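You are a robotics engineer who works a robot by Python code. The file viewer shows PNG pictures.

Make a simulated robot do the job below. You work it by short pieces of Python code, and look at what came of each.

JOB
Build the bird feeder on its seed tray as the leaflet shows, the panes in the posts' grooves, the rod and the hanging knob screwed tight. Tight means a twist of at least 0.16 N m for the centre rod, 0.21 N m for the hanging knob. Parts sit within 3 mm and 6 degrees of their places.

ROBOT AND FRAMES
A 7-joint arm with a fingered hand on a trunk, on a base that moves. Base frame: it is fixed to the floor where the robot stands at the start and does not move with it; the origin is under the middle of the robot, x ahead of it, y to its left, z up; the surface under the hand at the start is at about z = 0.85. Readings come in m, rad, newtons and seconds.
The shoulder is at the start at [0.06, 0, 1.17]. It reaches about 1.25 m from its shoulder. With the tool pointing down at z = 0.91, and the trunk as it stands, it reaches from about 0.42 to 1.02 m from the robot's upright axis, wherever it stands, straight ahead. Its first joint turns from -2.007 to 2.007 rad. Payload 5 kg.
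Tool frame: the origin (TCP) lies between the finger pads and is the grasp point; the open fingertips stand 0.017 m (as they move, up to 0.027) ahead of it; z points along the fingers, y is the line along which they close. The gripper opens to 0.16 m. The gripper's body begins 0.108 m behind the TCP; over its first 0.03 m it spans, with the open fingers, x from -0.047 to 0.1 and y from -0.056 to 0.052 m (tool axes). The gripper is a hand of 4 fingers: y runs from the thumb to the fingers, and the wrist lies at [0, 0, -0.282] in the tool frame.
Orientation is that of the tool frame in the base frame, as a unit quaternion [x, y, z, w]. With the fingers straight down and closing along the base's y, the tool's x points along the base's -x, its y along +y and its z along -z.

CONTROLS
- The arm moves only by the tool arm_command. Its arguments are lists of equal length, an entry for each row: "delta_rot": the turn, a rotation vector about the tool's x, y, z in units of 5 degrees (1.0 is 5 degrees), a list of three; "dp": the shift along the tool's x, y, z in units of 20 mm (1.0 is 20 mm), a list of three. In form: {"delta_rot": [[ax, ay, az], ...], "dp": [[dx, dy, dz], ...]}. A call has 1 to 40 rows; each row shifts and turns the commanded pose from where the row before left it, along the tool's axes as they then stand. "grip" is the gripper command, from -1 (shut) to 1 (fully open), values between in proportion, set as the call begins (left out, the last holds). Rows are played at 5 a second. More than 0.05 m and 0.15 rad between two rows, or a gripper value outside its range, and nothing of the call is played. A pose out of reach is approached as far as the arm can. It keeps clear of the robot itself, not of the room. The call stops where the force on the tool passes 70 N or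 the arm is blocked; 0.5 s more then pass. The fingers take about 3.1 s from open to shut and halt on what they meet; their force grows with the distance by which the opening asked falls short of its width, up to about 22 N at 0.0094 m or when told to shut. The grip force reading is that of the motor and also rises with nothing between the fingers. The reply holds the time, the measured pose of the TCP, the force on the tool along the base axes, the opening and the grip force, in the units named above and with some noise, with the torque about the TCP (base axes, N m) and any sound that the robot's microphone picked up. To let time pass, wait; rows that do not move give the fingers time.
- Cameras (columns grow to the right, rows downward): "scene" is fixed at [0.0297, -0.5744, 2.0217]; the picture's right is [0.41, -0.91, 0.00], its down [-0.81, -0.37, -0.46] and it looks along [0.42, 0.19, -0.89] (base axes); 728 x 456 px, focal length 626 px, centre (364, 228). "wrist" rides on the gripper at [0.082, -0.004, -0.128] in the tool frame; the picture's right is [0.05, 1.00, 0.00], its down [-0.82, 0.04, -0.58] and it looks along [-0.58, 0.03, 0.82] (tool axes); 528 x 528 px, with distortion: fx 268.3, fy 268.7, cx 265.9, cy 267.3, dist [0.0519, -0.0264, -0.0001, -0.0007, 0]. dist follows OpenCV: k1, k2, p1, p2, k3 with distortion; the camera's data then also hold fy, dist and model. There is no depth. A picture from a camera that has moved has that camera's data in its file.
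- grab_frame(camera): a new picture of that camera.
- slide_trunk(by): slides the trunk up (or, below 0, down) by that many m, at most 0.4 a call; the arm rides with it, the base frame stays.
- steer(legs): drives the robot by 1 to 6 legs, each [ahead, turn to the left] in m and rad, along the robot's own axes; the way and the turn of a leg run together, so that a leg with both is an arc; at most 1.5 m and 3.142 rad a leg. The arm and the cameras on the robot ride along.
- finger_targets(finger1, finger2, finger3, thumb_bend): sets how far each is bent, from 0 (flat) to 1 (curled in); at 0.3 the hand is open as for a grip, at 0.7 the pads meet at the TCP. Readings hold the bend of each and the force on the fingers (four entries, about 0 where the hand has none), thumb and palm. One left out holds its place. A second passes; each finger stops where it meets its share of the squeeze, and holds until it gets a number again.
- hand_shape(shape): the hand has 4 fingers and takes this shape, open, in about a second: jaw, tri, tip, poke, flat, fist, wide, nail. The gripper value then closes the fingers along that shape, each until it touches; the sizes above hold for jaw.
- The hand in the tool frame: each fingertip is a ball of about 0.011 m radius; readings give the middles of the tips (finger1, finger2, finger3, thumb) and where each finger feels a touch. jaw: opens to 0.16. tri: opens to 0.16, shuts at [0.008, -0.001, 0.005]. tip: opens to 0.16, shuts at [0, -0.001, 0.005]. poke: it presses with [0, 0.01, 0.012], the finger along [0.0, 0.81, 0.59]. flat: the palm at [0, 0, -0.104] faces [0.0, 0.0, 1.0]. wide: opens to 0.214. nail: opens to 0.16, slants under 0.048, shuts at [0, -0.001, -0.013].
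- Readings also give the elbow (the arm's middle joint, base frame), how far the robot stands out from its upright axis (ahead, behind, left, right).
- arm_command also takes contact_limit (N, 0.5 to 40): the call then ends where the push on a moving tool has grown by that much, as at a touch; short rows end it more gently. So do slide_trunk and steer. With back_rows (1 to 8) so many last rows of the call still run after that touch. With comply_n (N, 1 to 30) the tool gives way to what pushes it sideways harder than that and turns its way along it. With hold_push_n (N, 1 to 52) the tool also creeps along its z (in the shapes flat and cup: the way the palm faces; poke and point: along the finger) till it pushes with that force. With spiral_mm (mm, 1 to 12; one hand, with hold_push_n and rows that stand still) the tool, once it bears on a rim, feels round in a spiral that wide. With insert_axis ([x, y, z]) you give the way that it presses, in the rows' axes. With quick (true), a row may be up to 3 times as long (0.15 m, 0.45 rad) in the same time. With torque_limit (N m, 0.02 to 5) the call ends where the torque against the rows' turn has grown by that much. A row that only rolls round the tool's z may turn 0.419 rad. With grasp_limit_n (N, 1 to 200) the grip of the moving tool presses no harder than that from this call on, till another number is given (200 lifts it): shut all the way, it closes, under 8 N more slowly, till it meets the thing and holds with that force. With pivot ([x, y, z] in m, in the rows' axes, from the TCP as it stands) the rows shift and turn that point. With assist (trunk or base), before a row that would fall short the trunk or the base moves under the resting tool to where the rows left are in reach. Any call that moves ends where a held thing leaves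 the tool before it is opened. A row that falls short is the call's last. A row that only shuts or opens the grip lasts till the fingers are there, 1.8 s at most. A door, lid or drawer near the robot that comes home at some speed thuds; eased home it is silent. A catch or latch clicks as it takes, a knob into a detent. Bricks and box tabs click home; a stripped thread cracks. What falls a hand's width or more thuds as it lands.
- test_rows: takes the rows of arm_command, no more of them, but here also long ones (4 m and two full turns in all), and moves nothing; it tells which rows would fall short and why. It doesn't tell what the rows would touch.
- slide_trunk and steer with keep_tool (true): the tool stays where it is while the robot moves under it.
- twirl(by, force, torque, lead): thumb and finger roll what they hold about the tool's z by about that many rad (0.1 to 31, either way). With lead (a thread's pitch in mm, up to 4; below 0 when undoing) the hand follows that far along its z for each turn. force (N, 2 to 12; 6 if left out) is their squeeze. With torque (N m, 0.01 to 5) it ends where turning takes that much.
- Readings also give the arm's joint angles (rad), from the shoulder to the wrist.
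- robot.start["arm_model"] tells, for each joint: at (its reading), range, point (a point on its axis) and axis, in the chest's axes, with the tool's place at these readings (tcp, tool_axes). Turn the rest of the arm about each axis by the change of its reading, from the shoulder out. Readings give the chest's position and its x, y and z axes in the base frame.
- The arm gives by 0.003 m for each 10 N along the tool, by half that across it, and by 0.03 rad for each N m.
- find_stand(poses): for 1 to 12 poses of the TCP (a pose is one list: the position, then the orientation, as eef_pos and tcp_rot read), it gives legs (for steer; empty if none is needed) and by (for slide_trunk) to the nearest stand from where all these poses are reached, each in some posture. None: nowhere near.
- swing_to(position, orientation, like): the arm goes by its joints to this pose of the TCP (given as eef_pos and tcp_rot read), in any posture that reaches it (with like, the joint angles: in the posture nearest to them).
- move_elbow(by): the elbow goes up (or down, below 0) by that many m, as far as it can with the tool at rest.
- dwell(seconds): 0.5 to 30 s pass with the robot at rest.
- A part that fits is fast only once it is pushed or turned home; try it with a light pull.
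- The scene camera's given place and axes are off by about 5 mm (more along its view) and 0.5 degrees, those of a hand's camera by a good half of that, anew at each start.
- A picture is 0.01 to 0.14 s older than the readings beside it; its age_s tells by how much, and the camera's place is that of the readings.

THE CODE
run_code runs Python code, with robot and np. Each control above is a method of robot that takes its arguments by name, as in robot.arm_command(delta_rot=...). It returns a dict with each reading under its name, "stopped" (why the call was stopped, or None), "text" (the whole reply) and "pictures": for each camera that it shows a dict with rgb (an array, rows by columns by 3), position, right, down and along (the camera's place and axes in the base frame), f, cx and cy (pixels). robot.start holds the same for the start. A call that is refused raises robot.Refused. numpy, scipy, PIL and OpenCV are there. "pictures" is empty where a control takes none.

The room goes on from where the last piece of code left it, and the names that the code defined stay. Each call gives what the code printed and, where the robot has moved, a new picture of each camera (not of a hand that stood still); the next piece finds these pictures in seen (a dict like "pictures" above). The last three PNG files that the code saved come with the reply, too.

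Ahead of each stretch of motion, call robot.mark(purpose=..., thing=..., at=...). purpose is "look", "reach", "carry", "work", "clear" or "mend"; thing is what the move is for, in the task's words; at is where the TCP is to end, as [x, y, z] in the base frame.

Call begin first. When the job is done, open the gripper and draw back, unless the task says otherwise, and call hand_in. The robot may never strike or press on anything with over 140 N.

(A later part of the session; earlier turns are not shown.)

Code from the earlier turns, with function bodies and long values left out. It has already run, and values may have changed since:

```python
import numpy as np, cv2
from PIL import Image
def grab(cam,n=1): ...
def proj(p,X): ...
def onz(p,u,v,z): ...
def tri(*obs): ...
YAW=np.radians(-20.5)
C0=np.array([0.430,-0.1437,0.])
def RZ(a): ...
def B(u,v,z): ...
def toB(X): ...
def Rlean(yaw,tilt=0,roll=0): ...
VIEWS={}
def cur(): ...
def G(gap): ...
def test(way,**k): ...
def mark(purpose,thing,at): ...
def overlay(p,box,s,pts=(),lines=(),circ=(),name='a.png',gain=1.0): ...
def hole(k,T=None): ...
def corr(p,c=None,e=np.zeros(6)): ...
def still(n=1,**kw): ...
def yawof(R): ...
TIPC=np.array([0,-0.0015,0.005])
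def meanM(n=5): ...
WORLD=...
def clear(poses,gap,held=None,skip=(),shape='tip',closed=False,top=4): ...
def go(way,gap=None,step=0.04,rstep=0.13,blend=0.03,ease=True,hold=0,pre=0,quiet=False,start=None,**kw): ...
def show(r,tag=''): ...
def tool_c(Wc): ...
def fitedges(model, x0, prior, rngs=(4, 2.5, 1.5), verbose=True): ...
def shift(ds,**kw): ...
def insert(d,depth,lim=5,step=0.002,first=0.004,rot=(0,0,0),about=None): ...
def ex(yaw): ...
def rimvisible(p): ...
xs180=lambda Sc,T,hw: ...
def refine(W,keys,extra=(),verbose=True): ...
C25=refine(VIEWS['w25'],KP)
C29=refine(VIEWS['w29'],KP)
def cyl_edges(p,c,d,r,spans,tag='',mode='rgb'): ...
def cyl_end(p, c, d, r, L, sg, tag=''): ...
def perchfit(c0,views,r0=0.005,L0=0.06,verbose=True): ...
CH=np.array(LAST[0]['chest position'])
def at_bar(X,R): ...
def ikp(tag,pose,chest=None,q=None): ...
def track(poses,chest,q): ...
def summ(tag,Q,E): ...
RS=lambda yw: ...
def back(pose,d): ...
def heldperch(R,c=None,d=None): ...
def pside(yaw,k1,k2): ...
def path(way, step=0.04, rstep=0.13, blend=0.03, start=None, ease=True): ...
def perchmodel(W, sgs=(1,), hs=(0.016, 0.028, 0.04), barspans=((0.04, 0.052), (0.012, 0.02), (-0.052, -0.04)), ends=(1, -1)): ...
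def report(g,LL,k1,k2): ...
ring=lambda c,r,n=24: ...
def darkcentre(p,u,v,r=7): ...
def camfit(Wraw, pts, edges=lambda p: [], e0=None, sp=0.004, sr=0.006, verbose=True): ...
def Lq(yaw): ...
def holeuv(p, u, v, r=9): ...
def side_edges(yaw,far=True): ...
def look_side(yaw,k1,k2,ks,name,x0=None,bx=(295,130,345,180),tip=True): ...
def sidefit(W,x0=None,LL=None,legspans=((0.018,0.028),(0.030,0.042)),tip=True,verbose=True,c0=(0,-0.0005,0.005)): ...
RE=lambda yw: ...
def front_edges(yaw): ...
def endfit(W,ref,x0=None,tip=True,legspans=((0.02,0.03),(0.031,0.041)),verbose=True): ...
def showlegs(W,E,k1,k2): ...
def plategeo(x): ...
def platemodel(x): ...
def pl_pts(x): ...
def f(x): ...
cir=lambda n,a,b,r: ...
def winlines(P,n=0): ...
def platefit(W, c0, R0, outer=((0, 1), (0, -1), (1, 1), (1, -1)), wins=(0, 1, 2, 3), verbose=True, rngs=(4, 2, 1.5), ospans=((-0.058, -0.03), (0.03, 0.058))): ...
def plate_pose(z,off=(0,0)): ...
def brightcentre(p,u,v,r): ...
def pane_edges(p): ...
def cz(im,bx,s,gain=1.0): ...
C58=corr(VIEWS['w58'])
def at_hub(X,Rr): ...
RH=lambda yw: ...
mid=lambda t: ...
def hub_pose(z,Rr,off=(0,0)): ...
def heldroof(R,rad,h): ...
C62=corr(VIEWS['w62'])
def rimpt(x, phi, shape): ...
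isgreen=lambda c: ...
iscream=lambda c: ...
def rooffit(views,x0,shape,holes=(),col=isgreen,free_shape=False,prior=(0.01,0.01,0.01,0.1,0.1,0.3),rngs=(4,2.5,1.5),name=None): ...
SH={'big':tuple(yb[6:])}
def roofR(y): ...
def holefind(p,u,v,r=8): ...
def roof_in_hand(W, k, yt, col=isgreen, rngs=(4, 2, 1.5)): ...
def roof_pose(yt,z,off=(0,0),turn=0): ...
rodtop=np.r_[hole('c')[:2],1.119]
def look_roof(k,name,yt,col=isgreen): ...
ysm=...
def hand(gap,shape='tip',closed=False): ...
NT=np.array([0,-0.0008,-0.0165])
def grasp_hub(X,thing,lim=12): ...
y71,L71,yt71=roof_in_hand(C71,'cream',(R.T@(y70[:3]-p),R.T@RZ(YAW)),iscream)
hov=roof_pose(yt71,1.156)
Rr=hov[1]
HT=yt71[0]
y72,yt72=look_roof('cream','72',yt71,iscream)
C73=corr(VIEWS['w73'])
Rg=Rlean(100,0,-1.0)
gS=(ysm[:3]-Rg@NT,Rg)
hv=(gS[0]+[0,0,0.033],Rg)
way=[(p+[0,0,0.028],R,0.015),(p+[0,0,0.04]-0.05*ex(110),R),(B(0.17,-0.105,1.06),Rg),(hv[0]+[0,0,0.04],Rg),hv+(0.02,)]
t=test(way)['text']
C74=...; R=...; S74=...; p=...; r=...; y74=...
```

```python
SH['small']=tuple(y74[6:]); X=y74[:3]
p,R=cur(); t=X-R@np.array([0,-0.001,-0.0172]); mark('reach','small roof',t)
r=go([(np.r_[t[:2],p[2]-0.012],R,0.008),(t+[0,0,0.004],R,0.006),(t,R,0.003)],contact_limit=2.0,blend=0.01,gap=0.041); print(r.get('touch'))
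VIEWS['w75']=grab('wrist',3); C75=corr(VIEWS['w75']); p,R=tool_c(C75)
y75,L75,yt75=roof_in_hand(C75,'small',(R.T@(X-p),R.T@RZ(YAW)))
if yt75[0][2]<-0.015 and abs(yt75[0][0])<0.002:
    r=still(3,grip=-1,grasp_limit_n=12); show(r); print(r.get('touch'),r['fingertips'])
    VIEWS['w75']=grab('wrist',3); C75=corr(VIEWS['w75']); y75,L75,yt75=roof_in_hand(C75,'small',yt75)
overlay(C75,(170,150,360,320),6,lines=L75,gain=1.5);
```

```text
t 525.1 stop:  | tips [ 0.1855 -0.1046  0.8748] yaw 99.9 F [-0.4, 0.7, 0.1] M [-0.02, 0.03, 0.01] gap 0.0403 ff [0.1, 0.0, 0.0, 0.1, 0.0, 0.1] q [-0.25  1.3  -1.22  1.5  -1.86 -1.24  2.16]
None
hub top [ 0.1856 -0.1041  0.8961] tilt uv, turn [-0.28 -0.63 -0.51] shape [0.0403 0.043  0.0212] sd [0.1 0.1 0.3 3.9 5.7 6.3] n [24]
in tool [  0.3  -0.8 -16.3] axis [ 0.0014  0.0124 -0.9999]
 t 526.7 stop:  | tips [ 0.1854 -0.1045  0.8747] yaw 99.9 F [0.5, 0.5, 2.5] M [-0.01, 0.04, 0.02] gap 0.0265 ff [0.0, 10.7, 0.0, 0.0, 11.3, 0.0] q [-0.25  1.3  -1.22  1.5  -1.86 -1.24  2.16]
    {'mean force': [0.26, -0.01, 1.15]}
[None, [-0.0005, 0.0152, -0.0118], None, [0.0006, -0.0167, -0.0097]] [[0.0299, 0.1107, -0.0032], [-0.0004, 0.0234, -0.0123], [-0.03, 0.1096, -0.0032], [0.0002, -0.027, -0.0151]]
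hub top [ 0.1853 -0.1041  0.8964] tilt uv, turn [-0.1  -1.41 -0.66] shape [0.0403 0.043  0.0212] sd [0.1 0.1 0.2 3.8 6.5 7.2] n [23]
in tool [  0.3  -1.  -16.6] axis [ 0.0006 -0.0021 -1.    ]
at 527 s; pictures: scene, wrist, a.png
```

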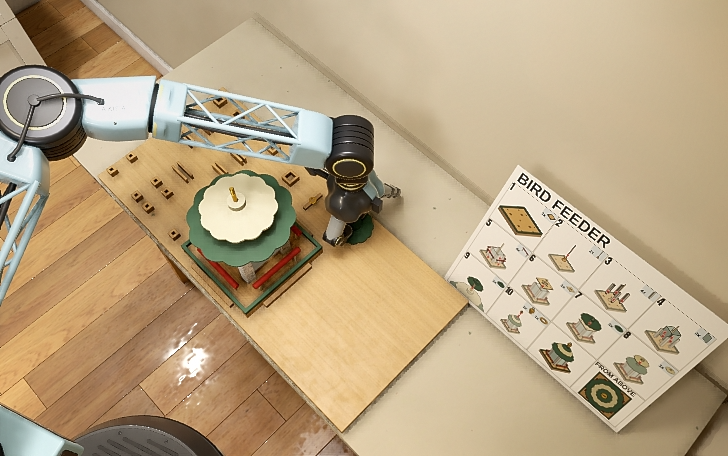

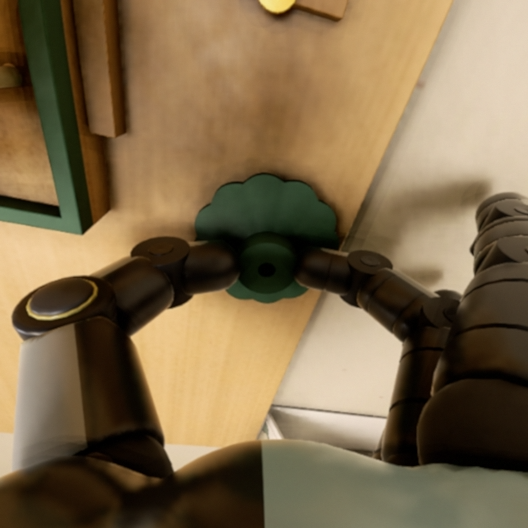

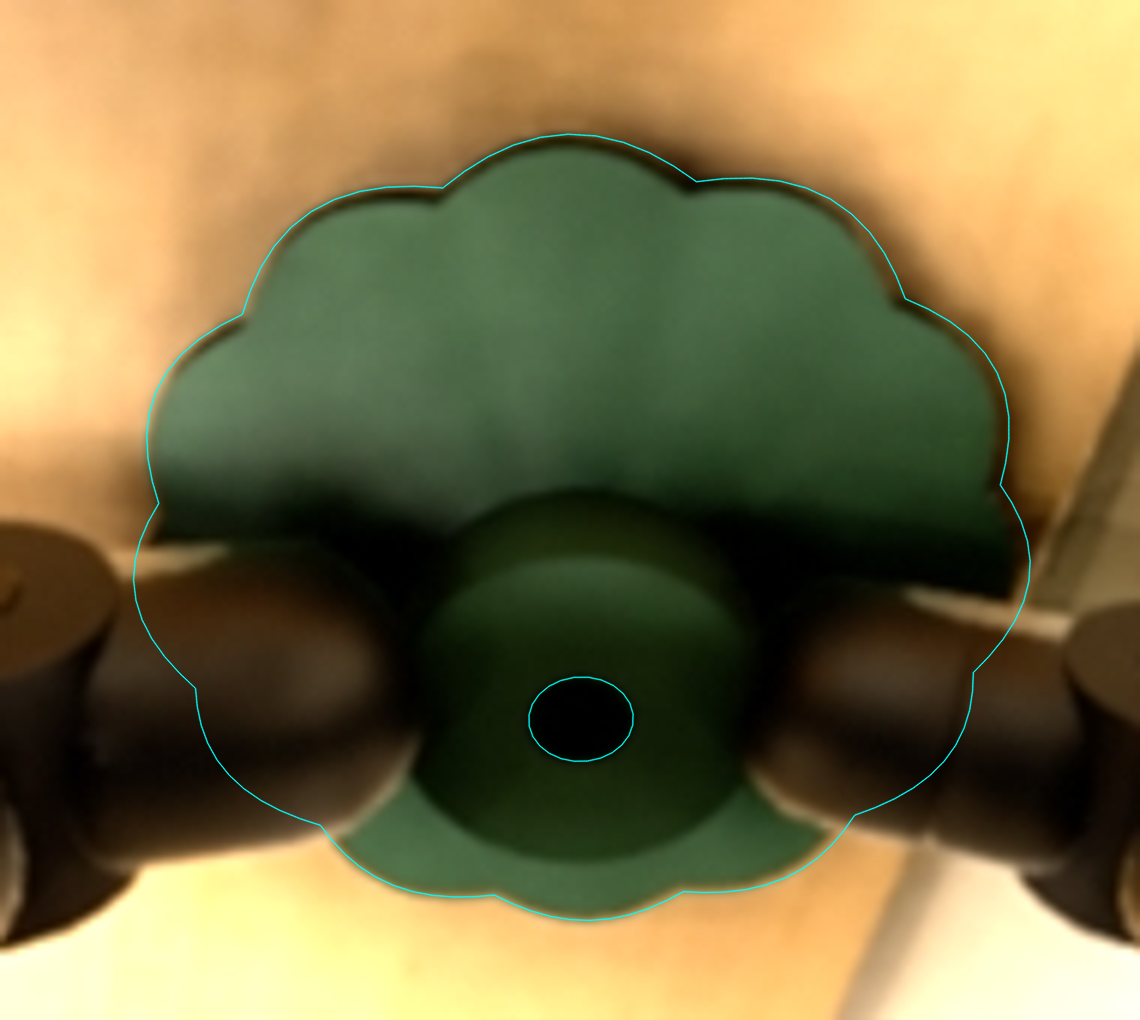

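```python
for k in ('hubsmall','conesmall','rimsmall'): WORLD.pop(k)
p,R=cur(); yt75=(yt75[0],R.T@RZ(YAW))
hov=roof_pose(yt75,1.153); Rr=hov[1]; HT=yt75[0]; print(yawof(Rr))
way=[(p+[0,0,0.004],R,0.003),(p+[0,0,0.03],R,0.012),(B(0.185,-0.1,1.06)-Rr@HT,Rr),(B(0.09,-0.05,1.165)-Rr@HT,Rr),(hov[0]+[0,0,0.014],Rr),hov+(0.012,)]
clear(path(way,step=0.03),0.027,held=heldroof(Rr,0.043,0.026),shape='nail',closed=True,top=6,skip=('board',))
mark('carry','small roof',hov[0])
r=go(way,step=0.03,hold=3); print(r.get('touch'),r['fingertips'])
VIEWS['w76']=grab('wrist',3); VIEWS['s76']=grab('scene',5); C76=corr(VIEWS['w76']); S76=corr(VIEWS['s76'])
p,R=tool_c(C76); X=p+R@HT; hw=holefind(C76,*proj(C76,X)); X=onz(C76,*hw,X[2]); hs=holefind(S76,*proj(S76,X),r=2.9); print('wrist',toB(X),'scene',toB(onz(S76,*hs,X[2])))
u,v=proj(S76,X).astype(int); overlay(S76,(u-20,v-20,u+20,v+20),15,lines=[ring(X,0.0045)],gain=2.5);
```

```text
99.63203933676016
clearance: [('rod', 'held', 8, 20.0), ('rim1', 'thumb', 18, 0.0), ('rim4', 'thumb', 19, 0.0), ('tray', 'thumb', 23, 0.0), ('rod', 'thumb', 24, 20.0), ('rod', 'finger', 26, 20.0)] rows 20
 t 531.6 stop:  | tips [-0.0003 -0.0001  1.1327] yaw 99.9 F [-0.2, 0.0, -0.6] M [0.01, -0.03, -0.01] gap 0.0256 ff [0.1, 10.6, 0.0, 0.1, 11.1, 0.0] q [-0.77  0.96 -1.63  1.91 -2.15 -1.41  2.2 ]
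    {'mean force': [0.08, -0.2, -0.18]}
[None, [0.0003, 0.0153, -0.0119], None, [-0.0003, -0.0171, -0.013]] [[0.0298, 0.0971, 0.0041], [0.0003, 0.0218, -0.0121], [-0.0298, 0.0973, 0.0034], [0.0002, -0.027, -0.0139]]
wrist [-0.0009  0.0006  1.1544] scene [-0.0008 -0.0015  1.1544]
at 532 s; pictures: scene, wrist, a.png
```

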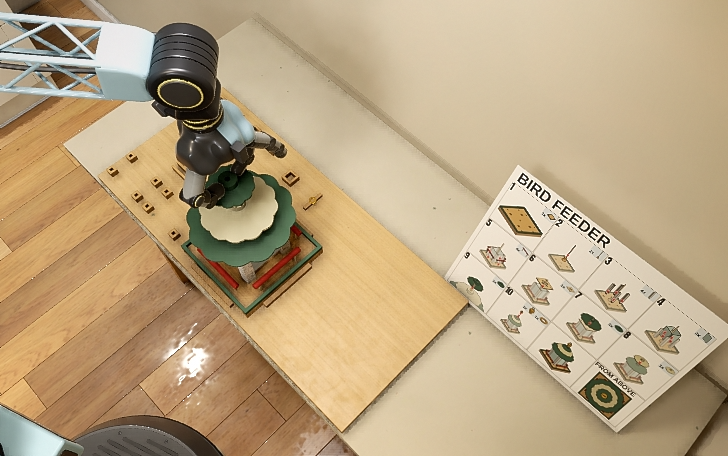

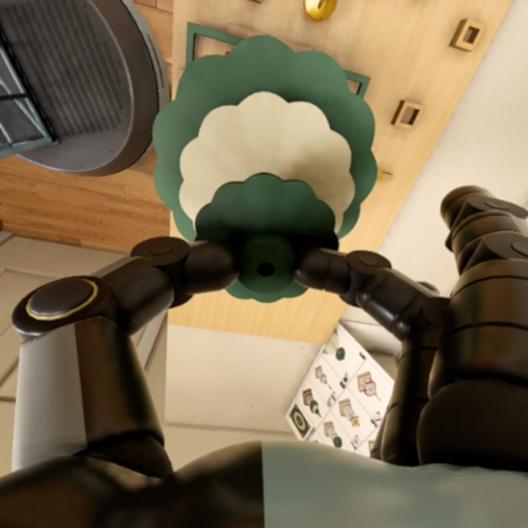

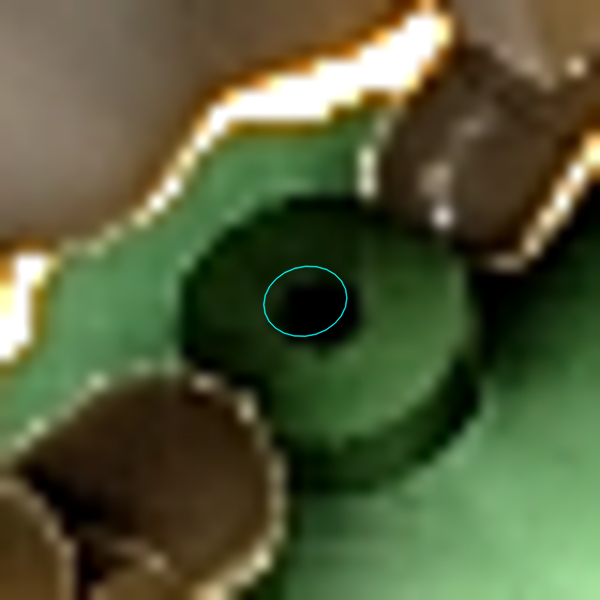

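```python
c0=hole('c')[:2]
for nm,V in (('S74',S74),('S76',S76),('C76',C76),('C73',C73)):
    print(nm)
    rooffit([V],np.r_[c0,1.050,0,0,0],SH['big'] if nm[0]=='C' else (0.0937,0.1005,0.0295),prior=(0.005,0.005,0.0003 if nm[0]=='S' else 0.003,0.002,0.002,0.05),rngs=(3,2,1.5))
def creamfit(V):
    x0=np.r_[c0,1.079,0,0,0]; ph=[np.radians(30*k+d) for k in range(12) for d in (6,15,24)]; keep=[]
    for f in ph:
        X=rimpt(x0,f,SH['cream']); e=(X-np.r_[c0,X[2]]); e/=np.linalg.norm(e); qi,qo=proj(V,X-e*0.007),proj(V,X+e*0.007); ci,co=V['f32'][int(qi[1]),int(qi[0])],V['f32'][int(qo[1]),int(qo[0])]
        if iscream(ci) and isgreen(co): keep.append(f)
    y,sd=fitedges(lambda y:[(V,rimpt(y,f-0.035,SH['cream']),rimpt(y,f+0.035,SH['cream']),'rgb',0.4,'') for f in keep],x0,lambda y:(y-x0)/[0.005,0.005,0.003 if 'dist' in V else 0.0003,0.002,0.002,0.05],rngs=(3,2,1.5),verbose=False); print('cream',toB(y[:3]),np.round(np.degrees(y[3:]),2),len(keep)); return y
for V in (S74,S76,C76,C73): creamfit(V)
ys,Ls=rooffit([S76],np.r_[X,0,0,0],(0.040,0.0425,0.0219),prior=(0.005,0.005,0.0003,0.002,0.002,0.05),rngs=(2,1.5))
overlay(S74,(218,178,252,212),20,lines=[ring(rodtop,0.003),ring(np.r_[c0,1.079],0.016),ring(np.r_[c0,1.079],0.0045)]);
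```

```text
S74
hub top [0.0015 0.0011 1.0499] tilt uv, turn [-0.07  0.03  0.24] shape [0.0937 0.1005 0.0295] sd [0.3 0.3 0.3 2.4 2.  7.7] n [25]
S76
hub top [0.0015 0.0012 1.0499] tilt uv, turn [-0.04  0.03  0.38] shape [0.0937 0.1005 0.0295] sd [0.3 0.4 0.3 2.2 2.  8. ] n [22]
C76
hub top [0.002  0.0013 1.0492] tilt uv, turn [ 0.01 -0.03  0.03] shape [0.0942 0.101  0.0285] sd [0.2 0.1 0.3 2.  2.  2.8] n [22]
C73
hub top [ 0.002  -0.0002  1.0502] tilt uv, turn [0.02 0.01 0.01] shape [0.0942 0.101  0.0285] sd [0.2 0.1 0.2 2.  1.8 2. ] n [15]
cream [0.0018 0.0004 1.0789] [-0.01  0.    0.17] 28
cream [0.0018 0.0003 1.079 ] [ 0.   -0.01  0.18] 20
cream [0.0023 0.0011 1.0793] [-0.   0.   0.5] 17
cream [ 0.0025 -0.0005  1.0799] [-0.    0.    0.43] 14
hub top [-0.0012 -0.0024  1.1543] tilt uv, turn [-0.01 -0.01 -0.5 ] shape [0.04   0.0425 0.0219] sd [ 0.4  0.3  0.3  2.   2.  23.7] n [18]
at 532 s; pictures: a.png
```

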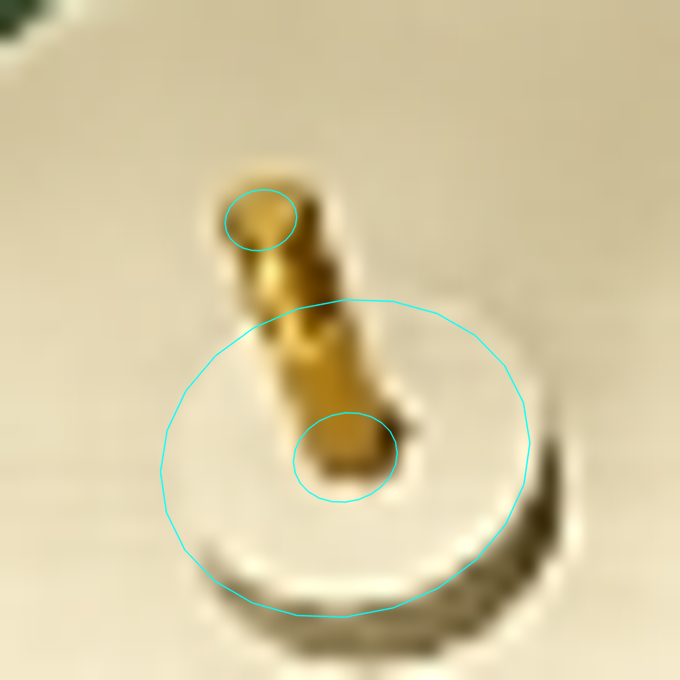

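```python
mark('carry','small roof',roof_pose(yt75,1.105)[0])
r=insert(RZ(YAW)@np.array([0.0020,0.0009,0]),0.020,lim=2,step=0.0015,first=0.003)
if not r['stopped']:
    r=shift([np.array([0,0,-0.036])],step=0.004,ease=False,contact_limit=2.5)
print(r.get('touch'))
VIEWS['w77']=grab('wrist',3); VIEWS['s77']=grab('scene',5); C77=corr(VIEWS['w77']); S77=corr(VIEWS['s77'])
p,R=tool_c(C77); print('hub top',toB(p+R@(HT+[0,0,0.0008]))); overlay(C77,(200,170,330,310),7,gain=1.8);
```

```text
t 535.0 stop:  | tips [0.0023 0.0002 1.1117] yaw 100.0 F [-0.5, -0.6, 0.3] M [0.0, 0.0, 0.01] gap 0.0255 ff [0.0, 10.5, 0.0, 0.0, 12.2, 0.1] q [-0.76  0.98 -1.6   1.92 -2.13 -1.39  2.19]
 t 536.1 stop: stopped in row 3: the force on the tool changed by as much as was aske | tips [0.0018 0.0015 1.107 ] yaw 99.9 F [-0.7, -0.4, 0.4] M [0.02, 0.01, -0.01] gap 0.0255 ff [0.0, 10.5, 0.1, 0.0, 12.9, 0.0] q [-0.76  0.98 -1.6   1.93 -2.12 -1.38  2.19]
[None, [0.0007, 0.0148, -0.0107], None, [0.0003, -0.0169, -0.0117]]
hub top [0.0017 0.0019 1.1278]
at 536 s; pictures: scene, wrist, a.png
```

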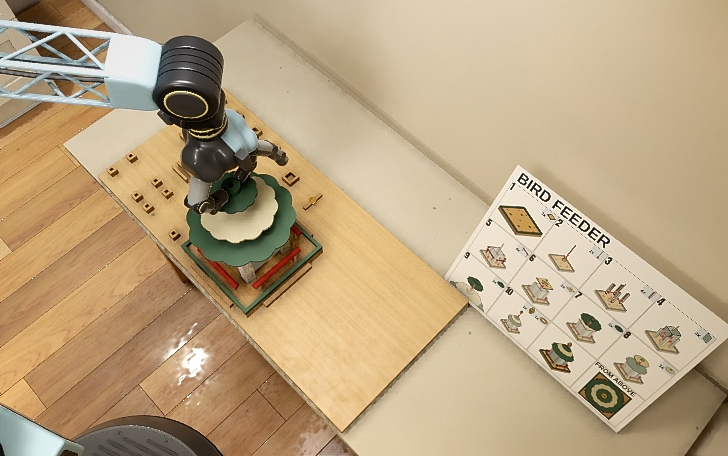

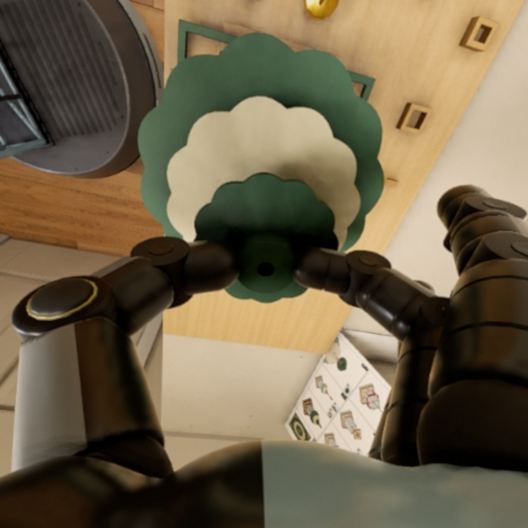

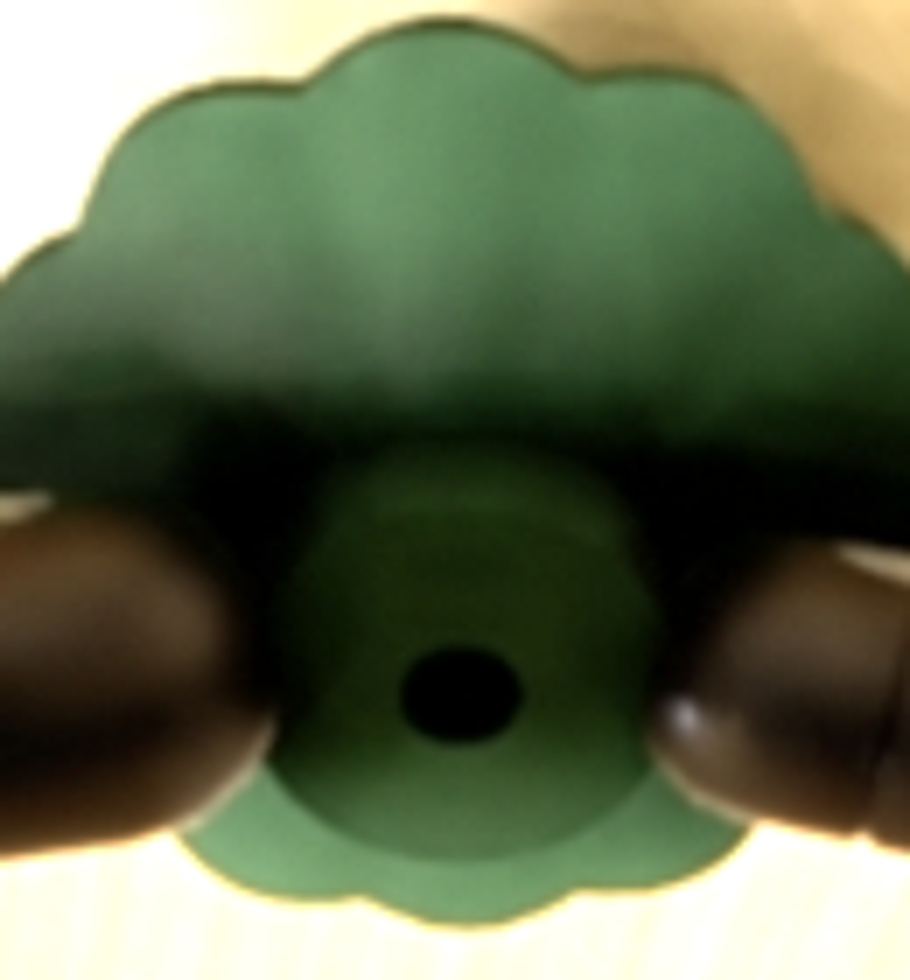

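```python
ycr=creamfit(C77); p,R=tool_c(C77); X=p+R@(HT+[0,0,0.0008]); hw=holefind(C77,*proj(C77,X)); X=onz(C77,*hw,X[2]); hs=holefind(S77,*proj(S77,X),r=2.9); print('wrist',toB(X),'scene',toB(onz(S77,*hs,X[2])))
y77,L77,yt77=roof_in_hand(C77,'small',yt75)
print(meanM(2))
```

```text
cream [0.0016 0.0011 1.0782] [-0.    0.    0.51] 15
wrist [0.0012 0.0017 1.1278] scene [0.0019 0.0011 1.1278]
hub top [0.0014 0.0012 1.1267] tilt uv, turn [-0.92 -1.05 -0.33] shape [0.0403 0.043  0.0212] sd [0.1 0.1 0.6 8.5 5.2 6.6] n [23]
in tool [ -0.2  -1.5 -14.7] axis [ 0.0158  0.0078 -0.9998]
(array([ 0.02, -0.01]), array([-0.005, -0.005,  0.005]), array([-0.3 , -0.35,  0.45]))
at 537 s; pictures: scene, wrist
```

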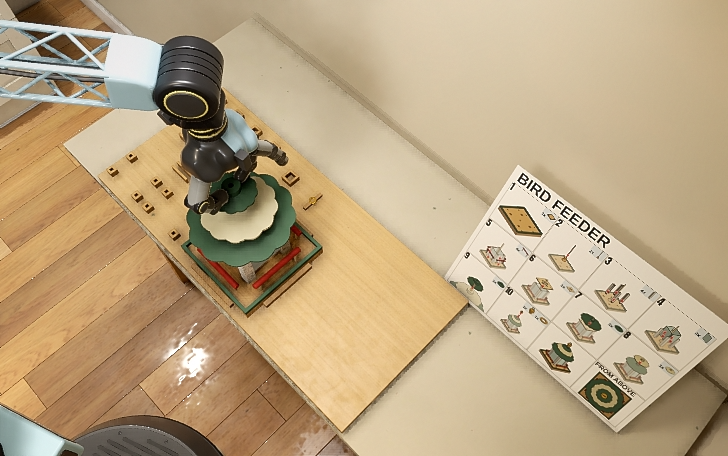

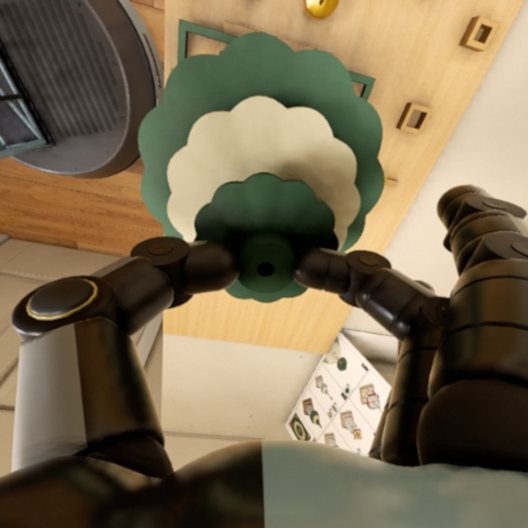

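```python
r=insert(RZ(YAW)@np.array([-0.0007,-0.0006,0]),0.028,lim=3,step=0.002,first=0.0,rot=(0.5,0.5,0),about=X-[0,0,0.012]); print(r.get('touch'))
VIEWS['w78']=grab('wrist',3); VIEWS['s78']=grab('scene',5); C78=corr(VIEWS['w78']); S78=corr(VIEWS['s78'])
p,R=tool_c(C78); print('hub top',toB(p+R@(HT+[0,0,0.001]))); overlay(C78,(200,170,330,310),7,gain=1.8);
```

```text
t 540.6 stop: stopped in row 17: the force on the tool changed by as much as was ask | tips [ 0.0011 -0.001   1.0849] yaw 99.8 F [0.1, 0.0, 0.9] M [0.0, 0.0, -0.02] gap 0.0254 ff [0.0, 11.7, 0.0, 0.1, 12.6, 0.1] q [-0.74  1.   -1.56  1.94 -2.09 -1.37  2.17]
[None, [0.0005, 0.0148, -0.0107], None, [-0.0006, -0.0166, -0.012]]
hub top [ 0.0013 -0.0009  1.1055]
at 541 s; pictures: scene, wrist, a.png
```

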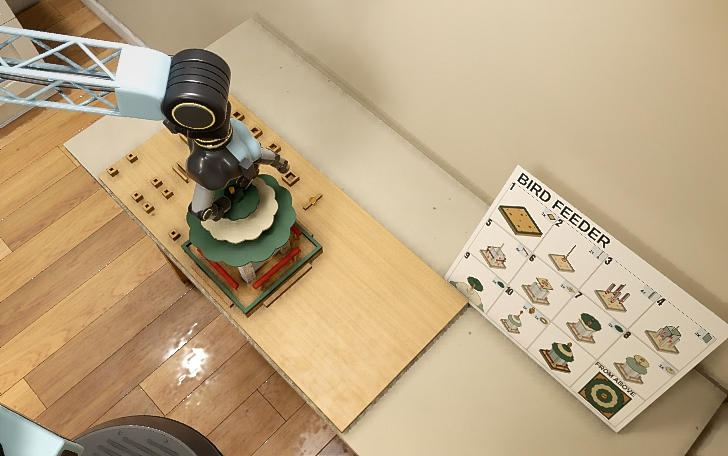

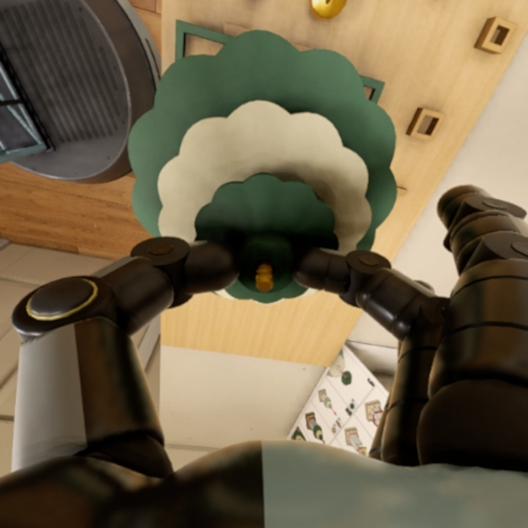

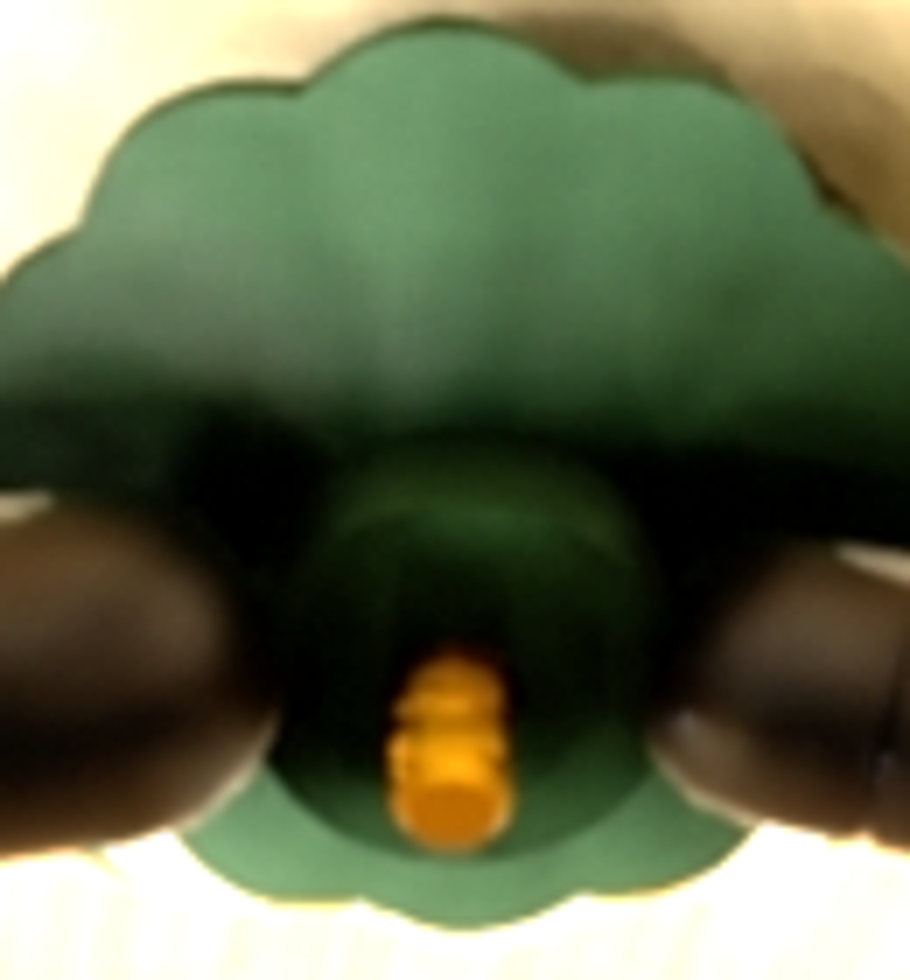

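```python
Xw=B(0.165,0,0.879); ims=[]
for V in (C74,C62,C58,C29,C25,S74):
    u,v=proj(V,Xw); u,v=int(u),int(v); hh=60 if V is C74 else (15 if V is S74 else 30); s=480//(2*hh)
    v=max(v,hh); ims.append(overlay(V,(u-hh,v-hh,u+hh,v+hh),s,name=None)); print(u-hh,v-hh,s)
Image.fromarray(np.vstack([np.hstack(ims[:3]),np.hstack(ims[3:])])).save('a.png')
```

```text
211 0 4
274 26 8
225 371 8
-13 208 8
176 371 8
297 185 16
at 541 s; pictures: a.png
```

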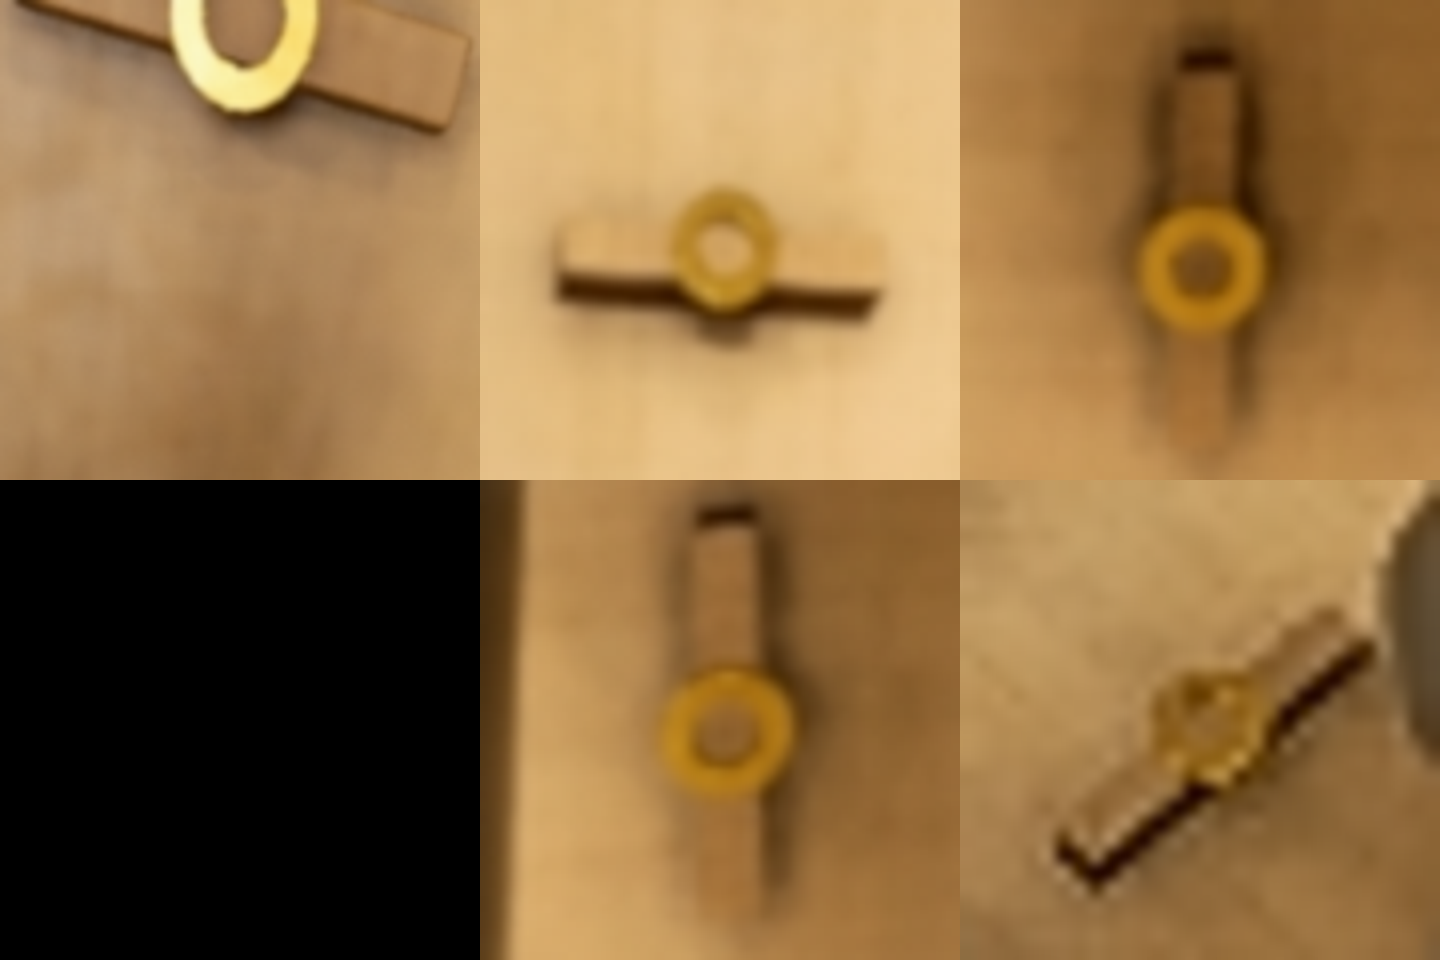

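```python
S=grab('scene',8); VIEWS['s79']=S; W=grab('wrist',6); VIEWS['w79']=W
Image.fromarray(cz(S['rgb'],(0,0,728,456),2)).save('a.png')
obs=[(C62,304.5,57.1),(C58,255.3,404.6),(C25,207.0,402.6),(S74,312.5,200.4)]
X,e=tri(*obs); print(toB(X),e)
for o in obs: print(toB(onz(*o,0.879)))
ims=[]
for cam,u,v in obs:
    h=40 if 'dist' in cam else 20
    s=6 if 'dist' in cam else 12
    b=(int(u)-h,max(0,int(v)-h),int(u)+h,max(0,int(v)-h)+2*h)
    ims.append(cz(cam['rgb'],b,s))
Image.fromarray(np.vstack([np.hstack(ims[:2]),np.hstack(ims[2:])])).save('b.png')
Image.fromarray(cz(W['rgb'],(0,0,528,528),2)).save('c.png')
```

```text
[ 0.1656 -0.0002  0.8798] [0.0011133011213714987, 0.0017244078709262795, 0.0004484743529947058, 0.0008743875376131873]
[ 0.1648 -0.0005  0.879 ]
[ 0.168 -0.     0.879]
[0.1663 0.0001 0.879 ]
[ 0.165  -0.0001  0.879 ]
at 541 s; pictures: a.png, b.png, c.png
```

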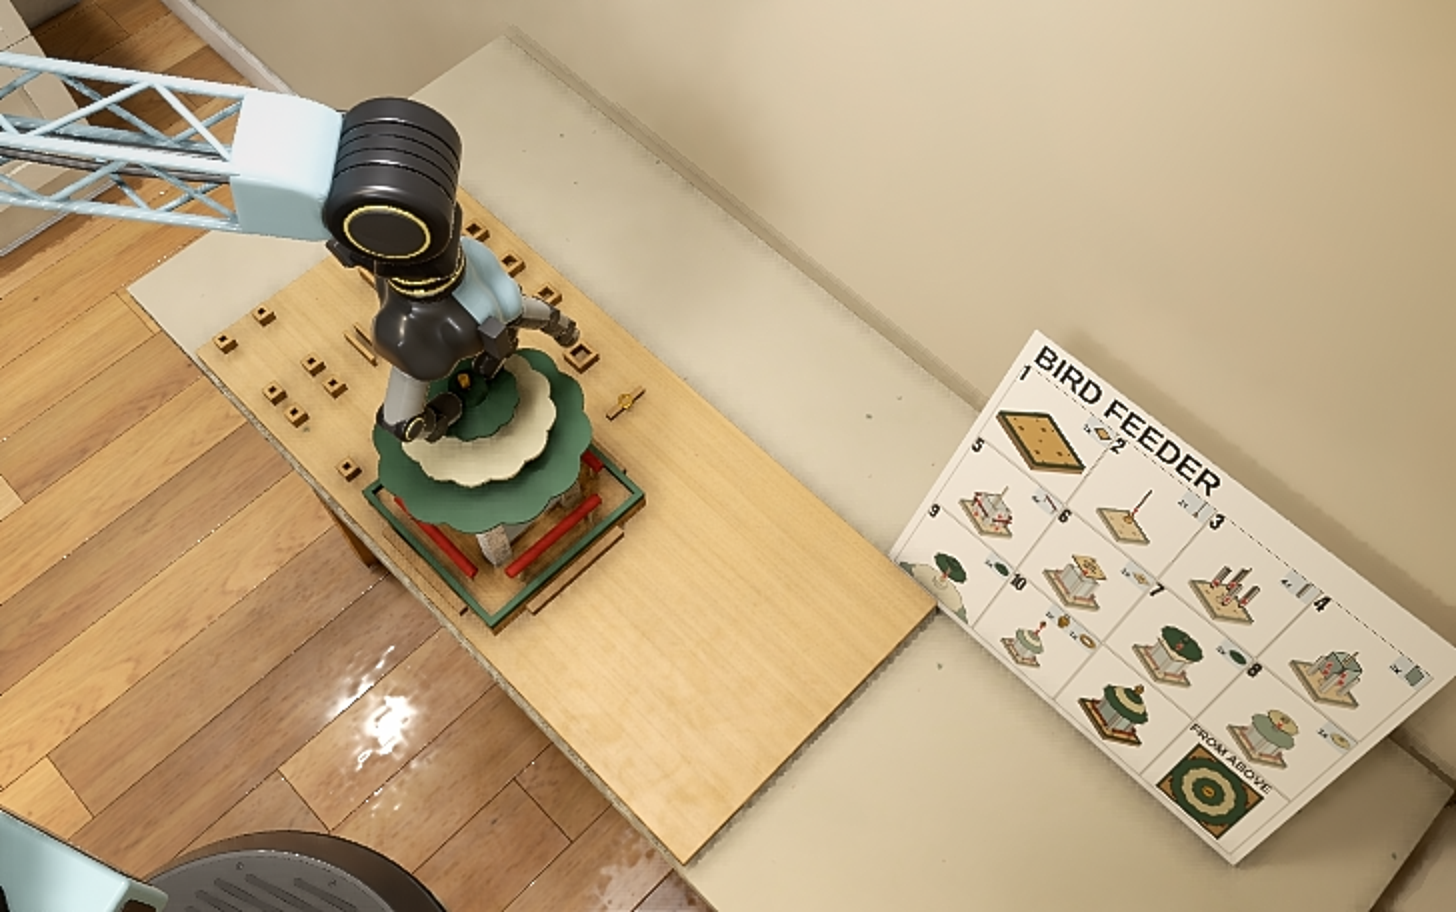

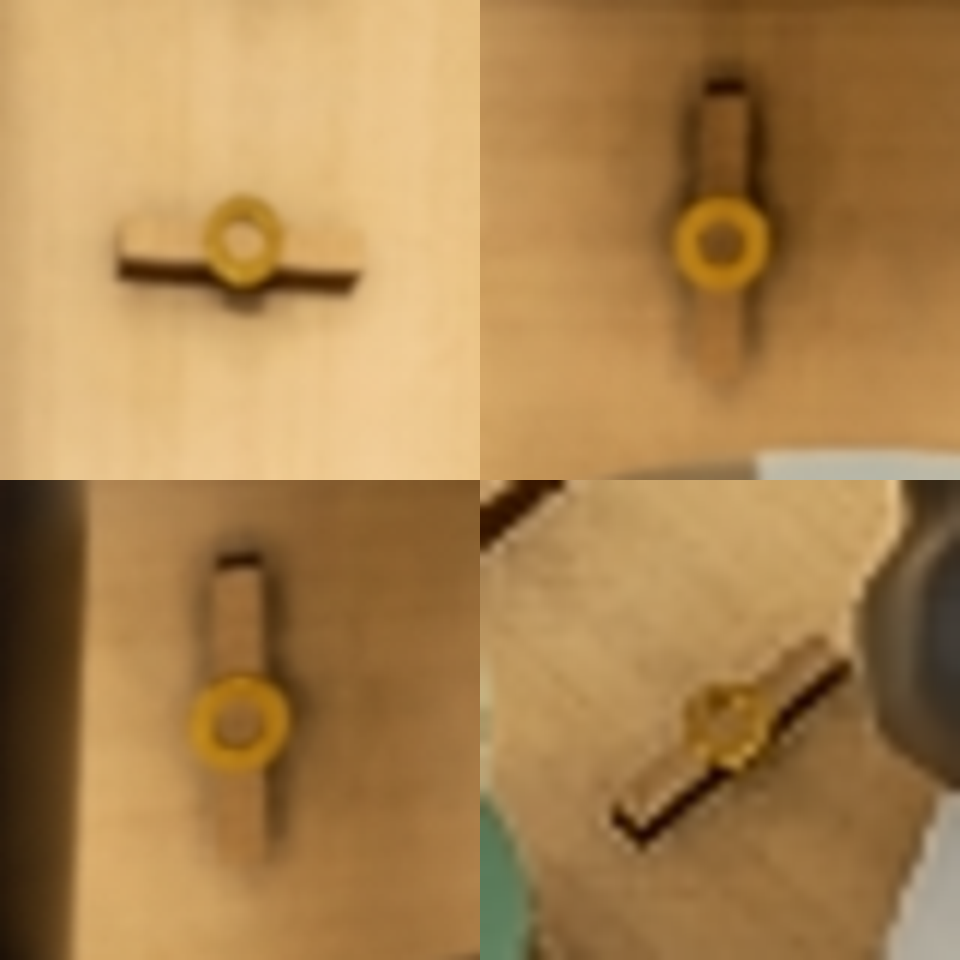

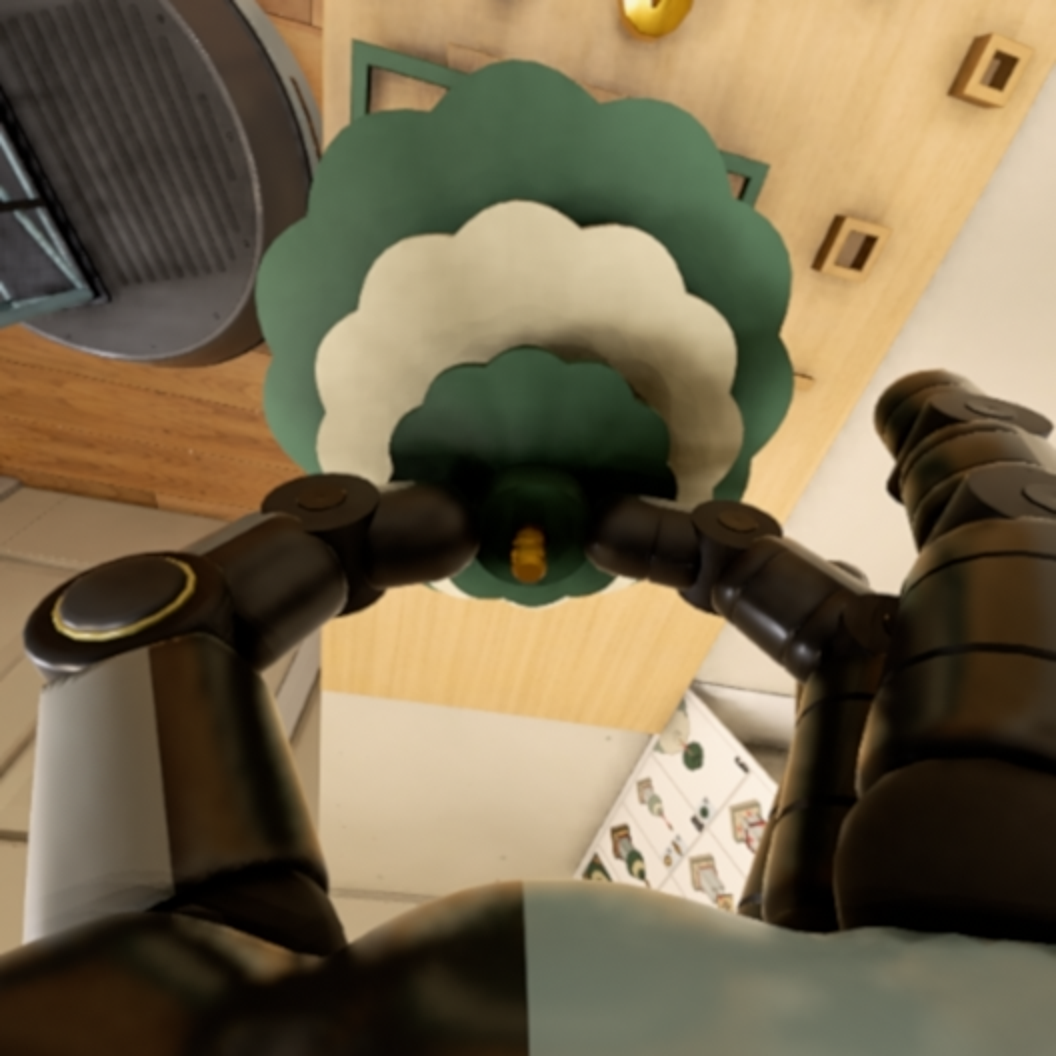

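```python
print(np.degrees(YAW),C0,CH,TIPC,NT)
WORLD['rsm']=(0,0,0.043,0.043,1.079,1.087); WORLD['rsmhub']=(0,0,0.016,0.016,1.079,1.1055)
WORLD['bar']=(0.165,0,0.025,0.004,0.87,0.878)
p,R=cur()
for yaw in (50,30,15,0):
    Rw=Rlean(yaw)
    way=[(p+[0,0,0.045],R),(B(0.17,0,1.135),Rlean((100+yaw)/2)),(B(0.18,0,1.0),Rw),(B(0.165,0,0.875),Rw)]
    t=test(way); print(yaw,t['text'][:500])
    clear(path(way)[3:],0.026,shape='nail',skip=('board','bar'))
```

```text
-20.235250522256624 [ 0.4326 -0.1467  0.    ] [-0.1902  0.      1.1718] [ 0.     -0.0015  0.005 ] [ 0.     -0.0008 -0.0165]
50 would fall short: row 9, 10 (row 9: joint 7 at its end (1 is at the shoulder); short by 0.01 m and 0.035 rad; another posture of the arm reaches the last pose; with assist the robot looks for a place from which the rows are in reach)
fingertips at the last pose, as now bent (base frame): [[0.663, -0.272, 0.872], [0.6, -0.223, 0.887], [0.61, -0.301, 0.871], [0.576, -0.18, 0.889]]
clearance: [('rbig1', 'palm', -6, 10.75), ('rbig1', 'thumb', 0, 8.0), ('perU', 'thumb', 7, 11.0), ('rim1', 'thumb', 7, 11.0)] rows 11
30 would fall short: row 8, 9, 10, 11, 12 (row 8: joint 7 at its end (1 is at the shoulder); short by 0.003 m and 0.017 rad; another posture of the arm reaches the last pose; with assist the robot looks for a place from which the rows are in reach)
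fingertips at the last pose, as now bent (base frame): [[0.635, -0.293, 0.872], [0.593, -0.225, 0.888], [0.576, -0.302, 0.871], [0.585, -0.177, 0.889]]
clearance: [('rbig1', 'palm', -2, 13.0), ('rod', 'thumb', 18, 0.0), ('rbig3', 'palm', 19, 13.0), ('rim1', 'thumb', 21, 13.0)] rows 13
15 would fall short: row 9, 10, 11, 12, 13, 14 (row 9: joint 6, 7 at its end (1 is at the shoulder); short by 0.021 m and 0.14 rad; another posture of the arm reaches the last pose; with assist the robot looks for a place from which the rows are in reach)
fingertips at the last pose, as now bent (base frame): [[0.61, -0.302, 0.872], [0.587, -0.225, 0.888], [0.55, -0.295, 0.871], [0.591, -0.177, 0.889]]
clearance: [('rbig1', 'palm', 5, 15.0), ('rod', 'thumb', 17, 0.0), ('rbig1', 'wrist', 25, 15.0), ('rbig3', 'palm', 26, 15.0)] rows 15
0 would fall short: row 9, 10, 11, 12, 13, 14, 15, 16 (row 9: joint 6, 7 at its end (1 is at the shoulder); short by 0.017 m and 0.105 rad; another posture of the arm reaches the last pose; with assist the robot looks for a place from which the rows are in reach)
fingertips at the last pose, as now bent (base frame): [[0.584, -0.304, 0.872], [0.581, -0.224, 0.887], [0.528, -0.282, 0.87], [0.598, -0.178, 0.889]]
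clearance: [('rbig1', 'palm', 16, 17.0), ('rod', 'thumb', 17, 0.0), ('rbig1', 'idle', 22, 15.5), ('rim1', 'idle', 24, 17.0)] rows 17
at 541 s; pictures: scene, wrist
```

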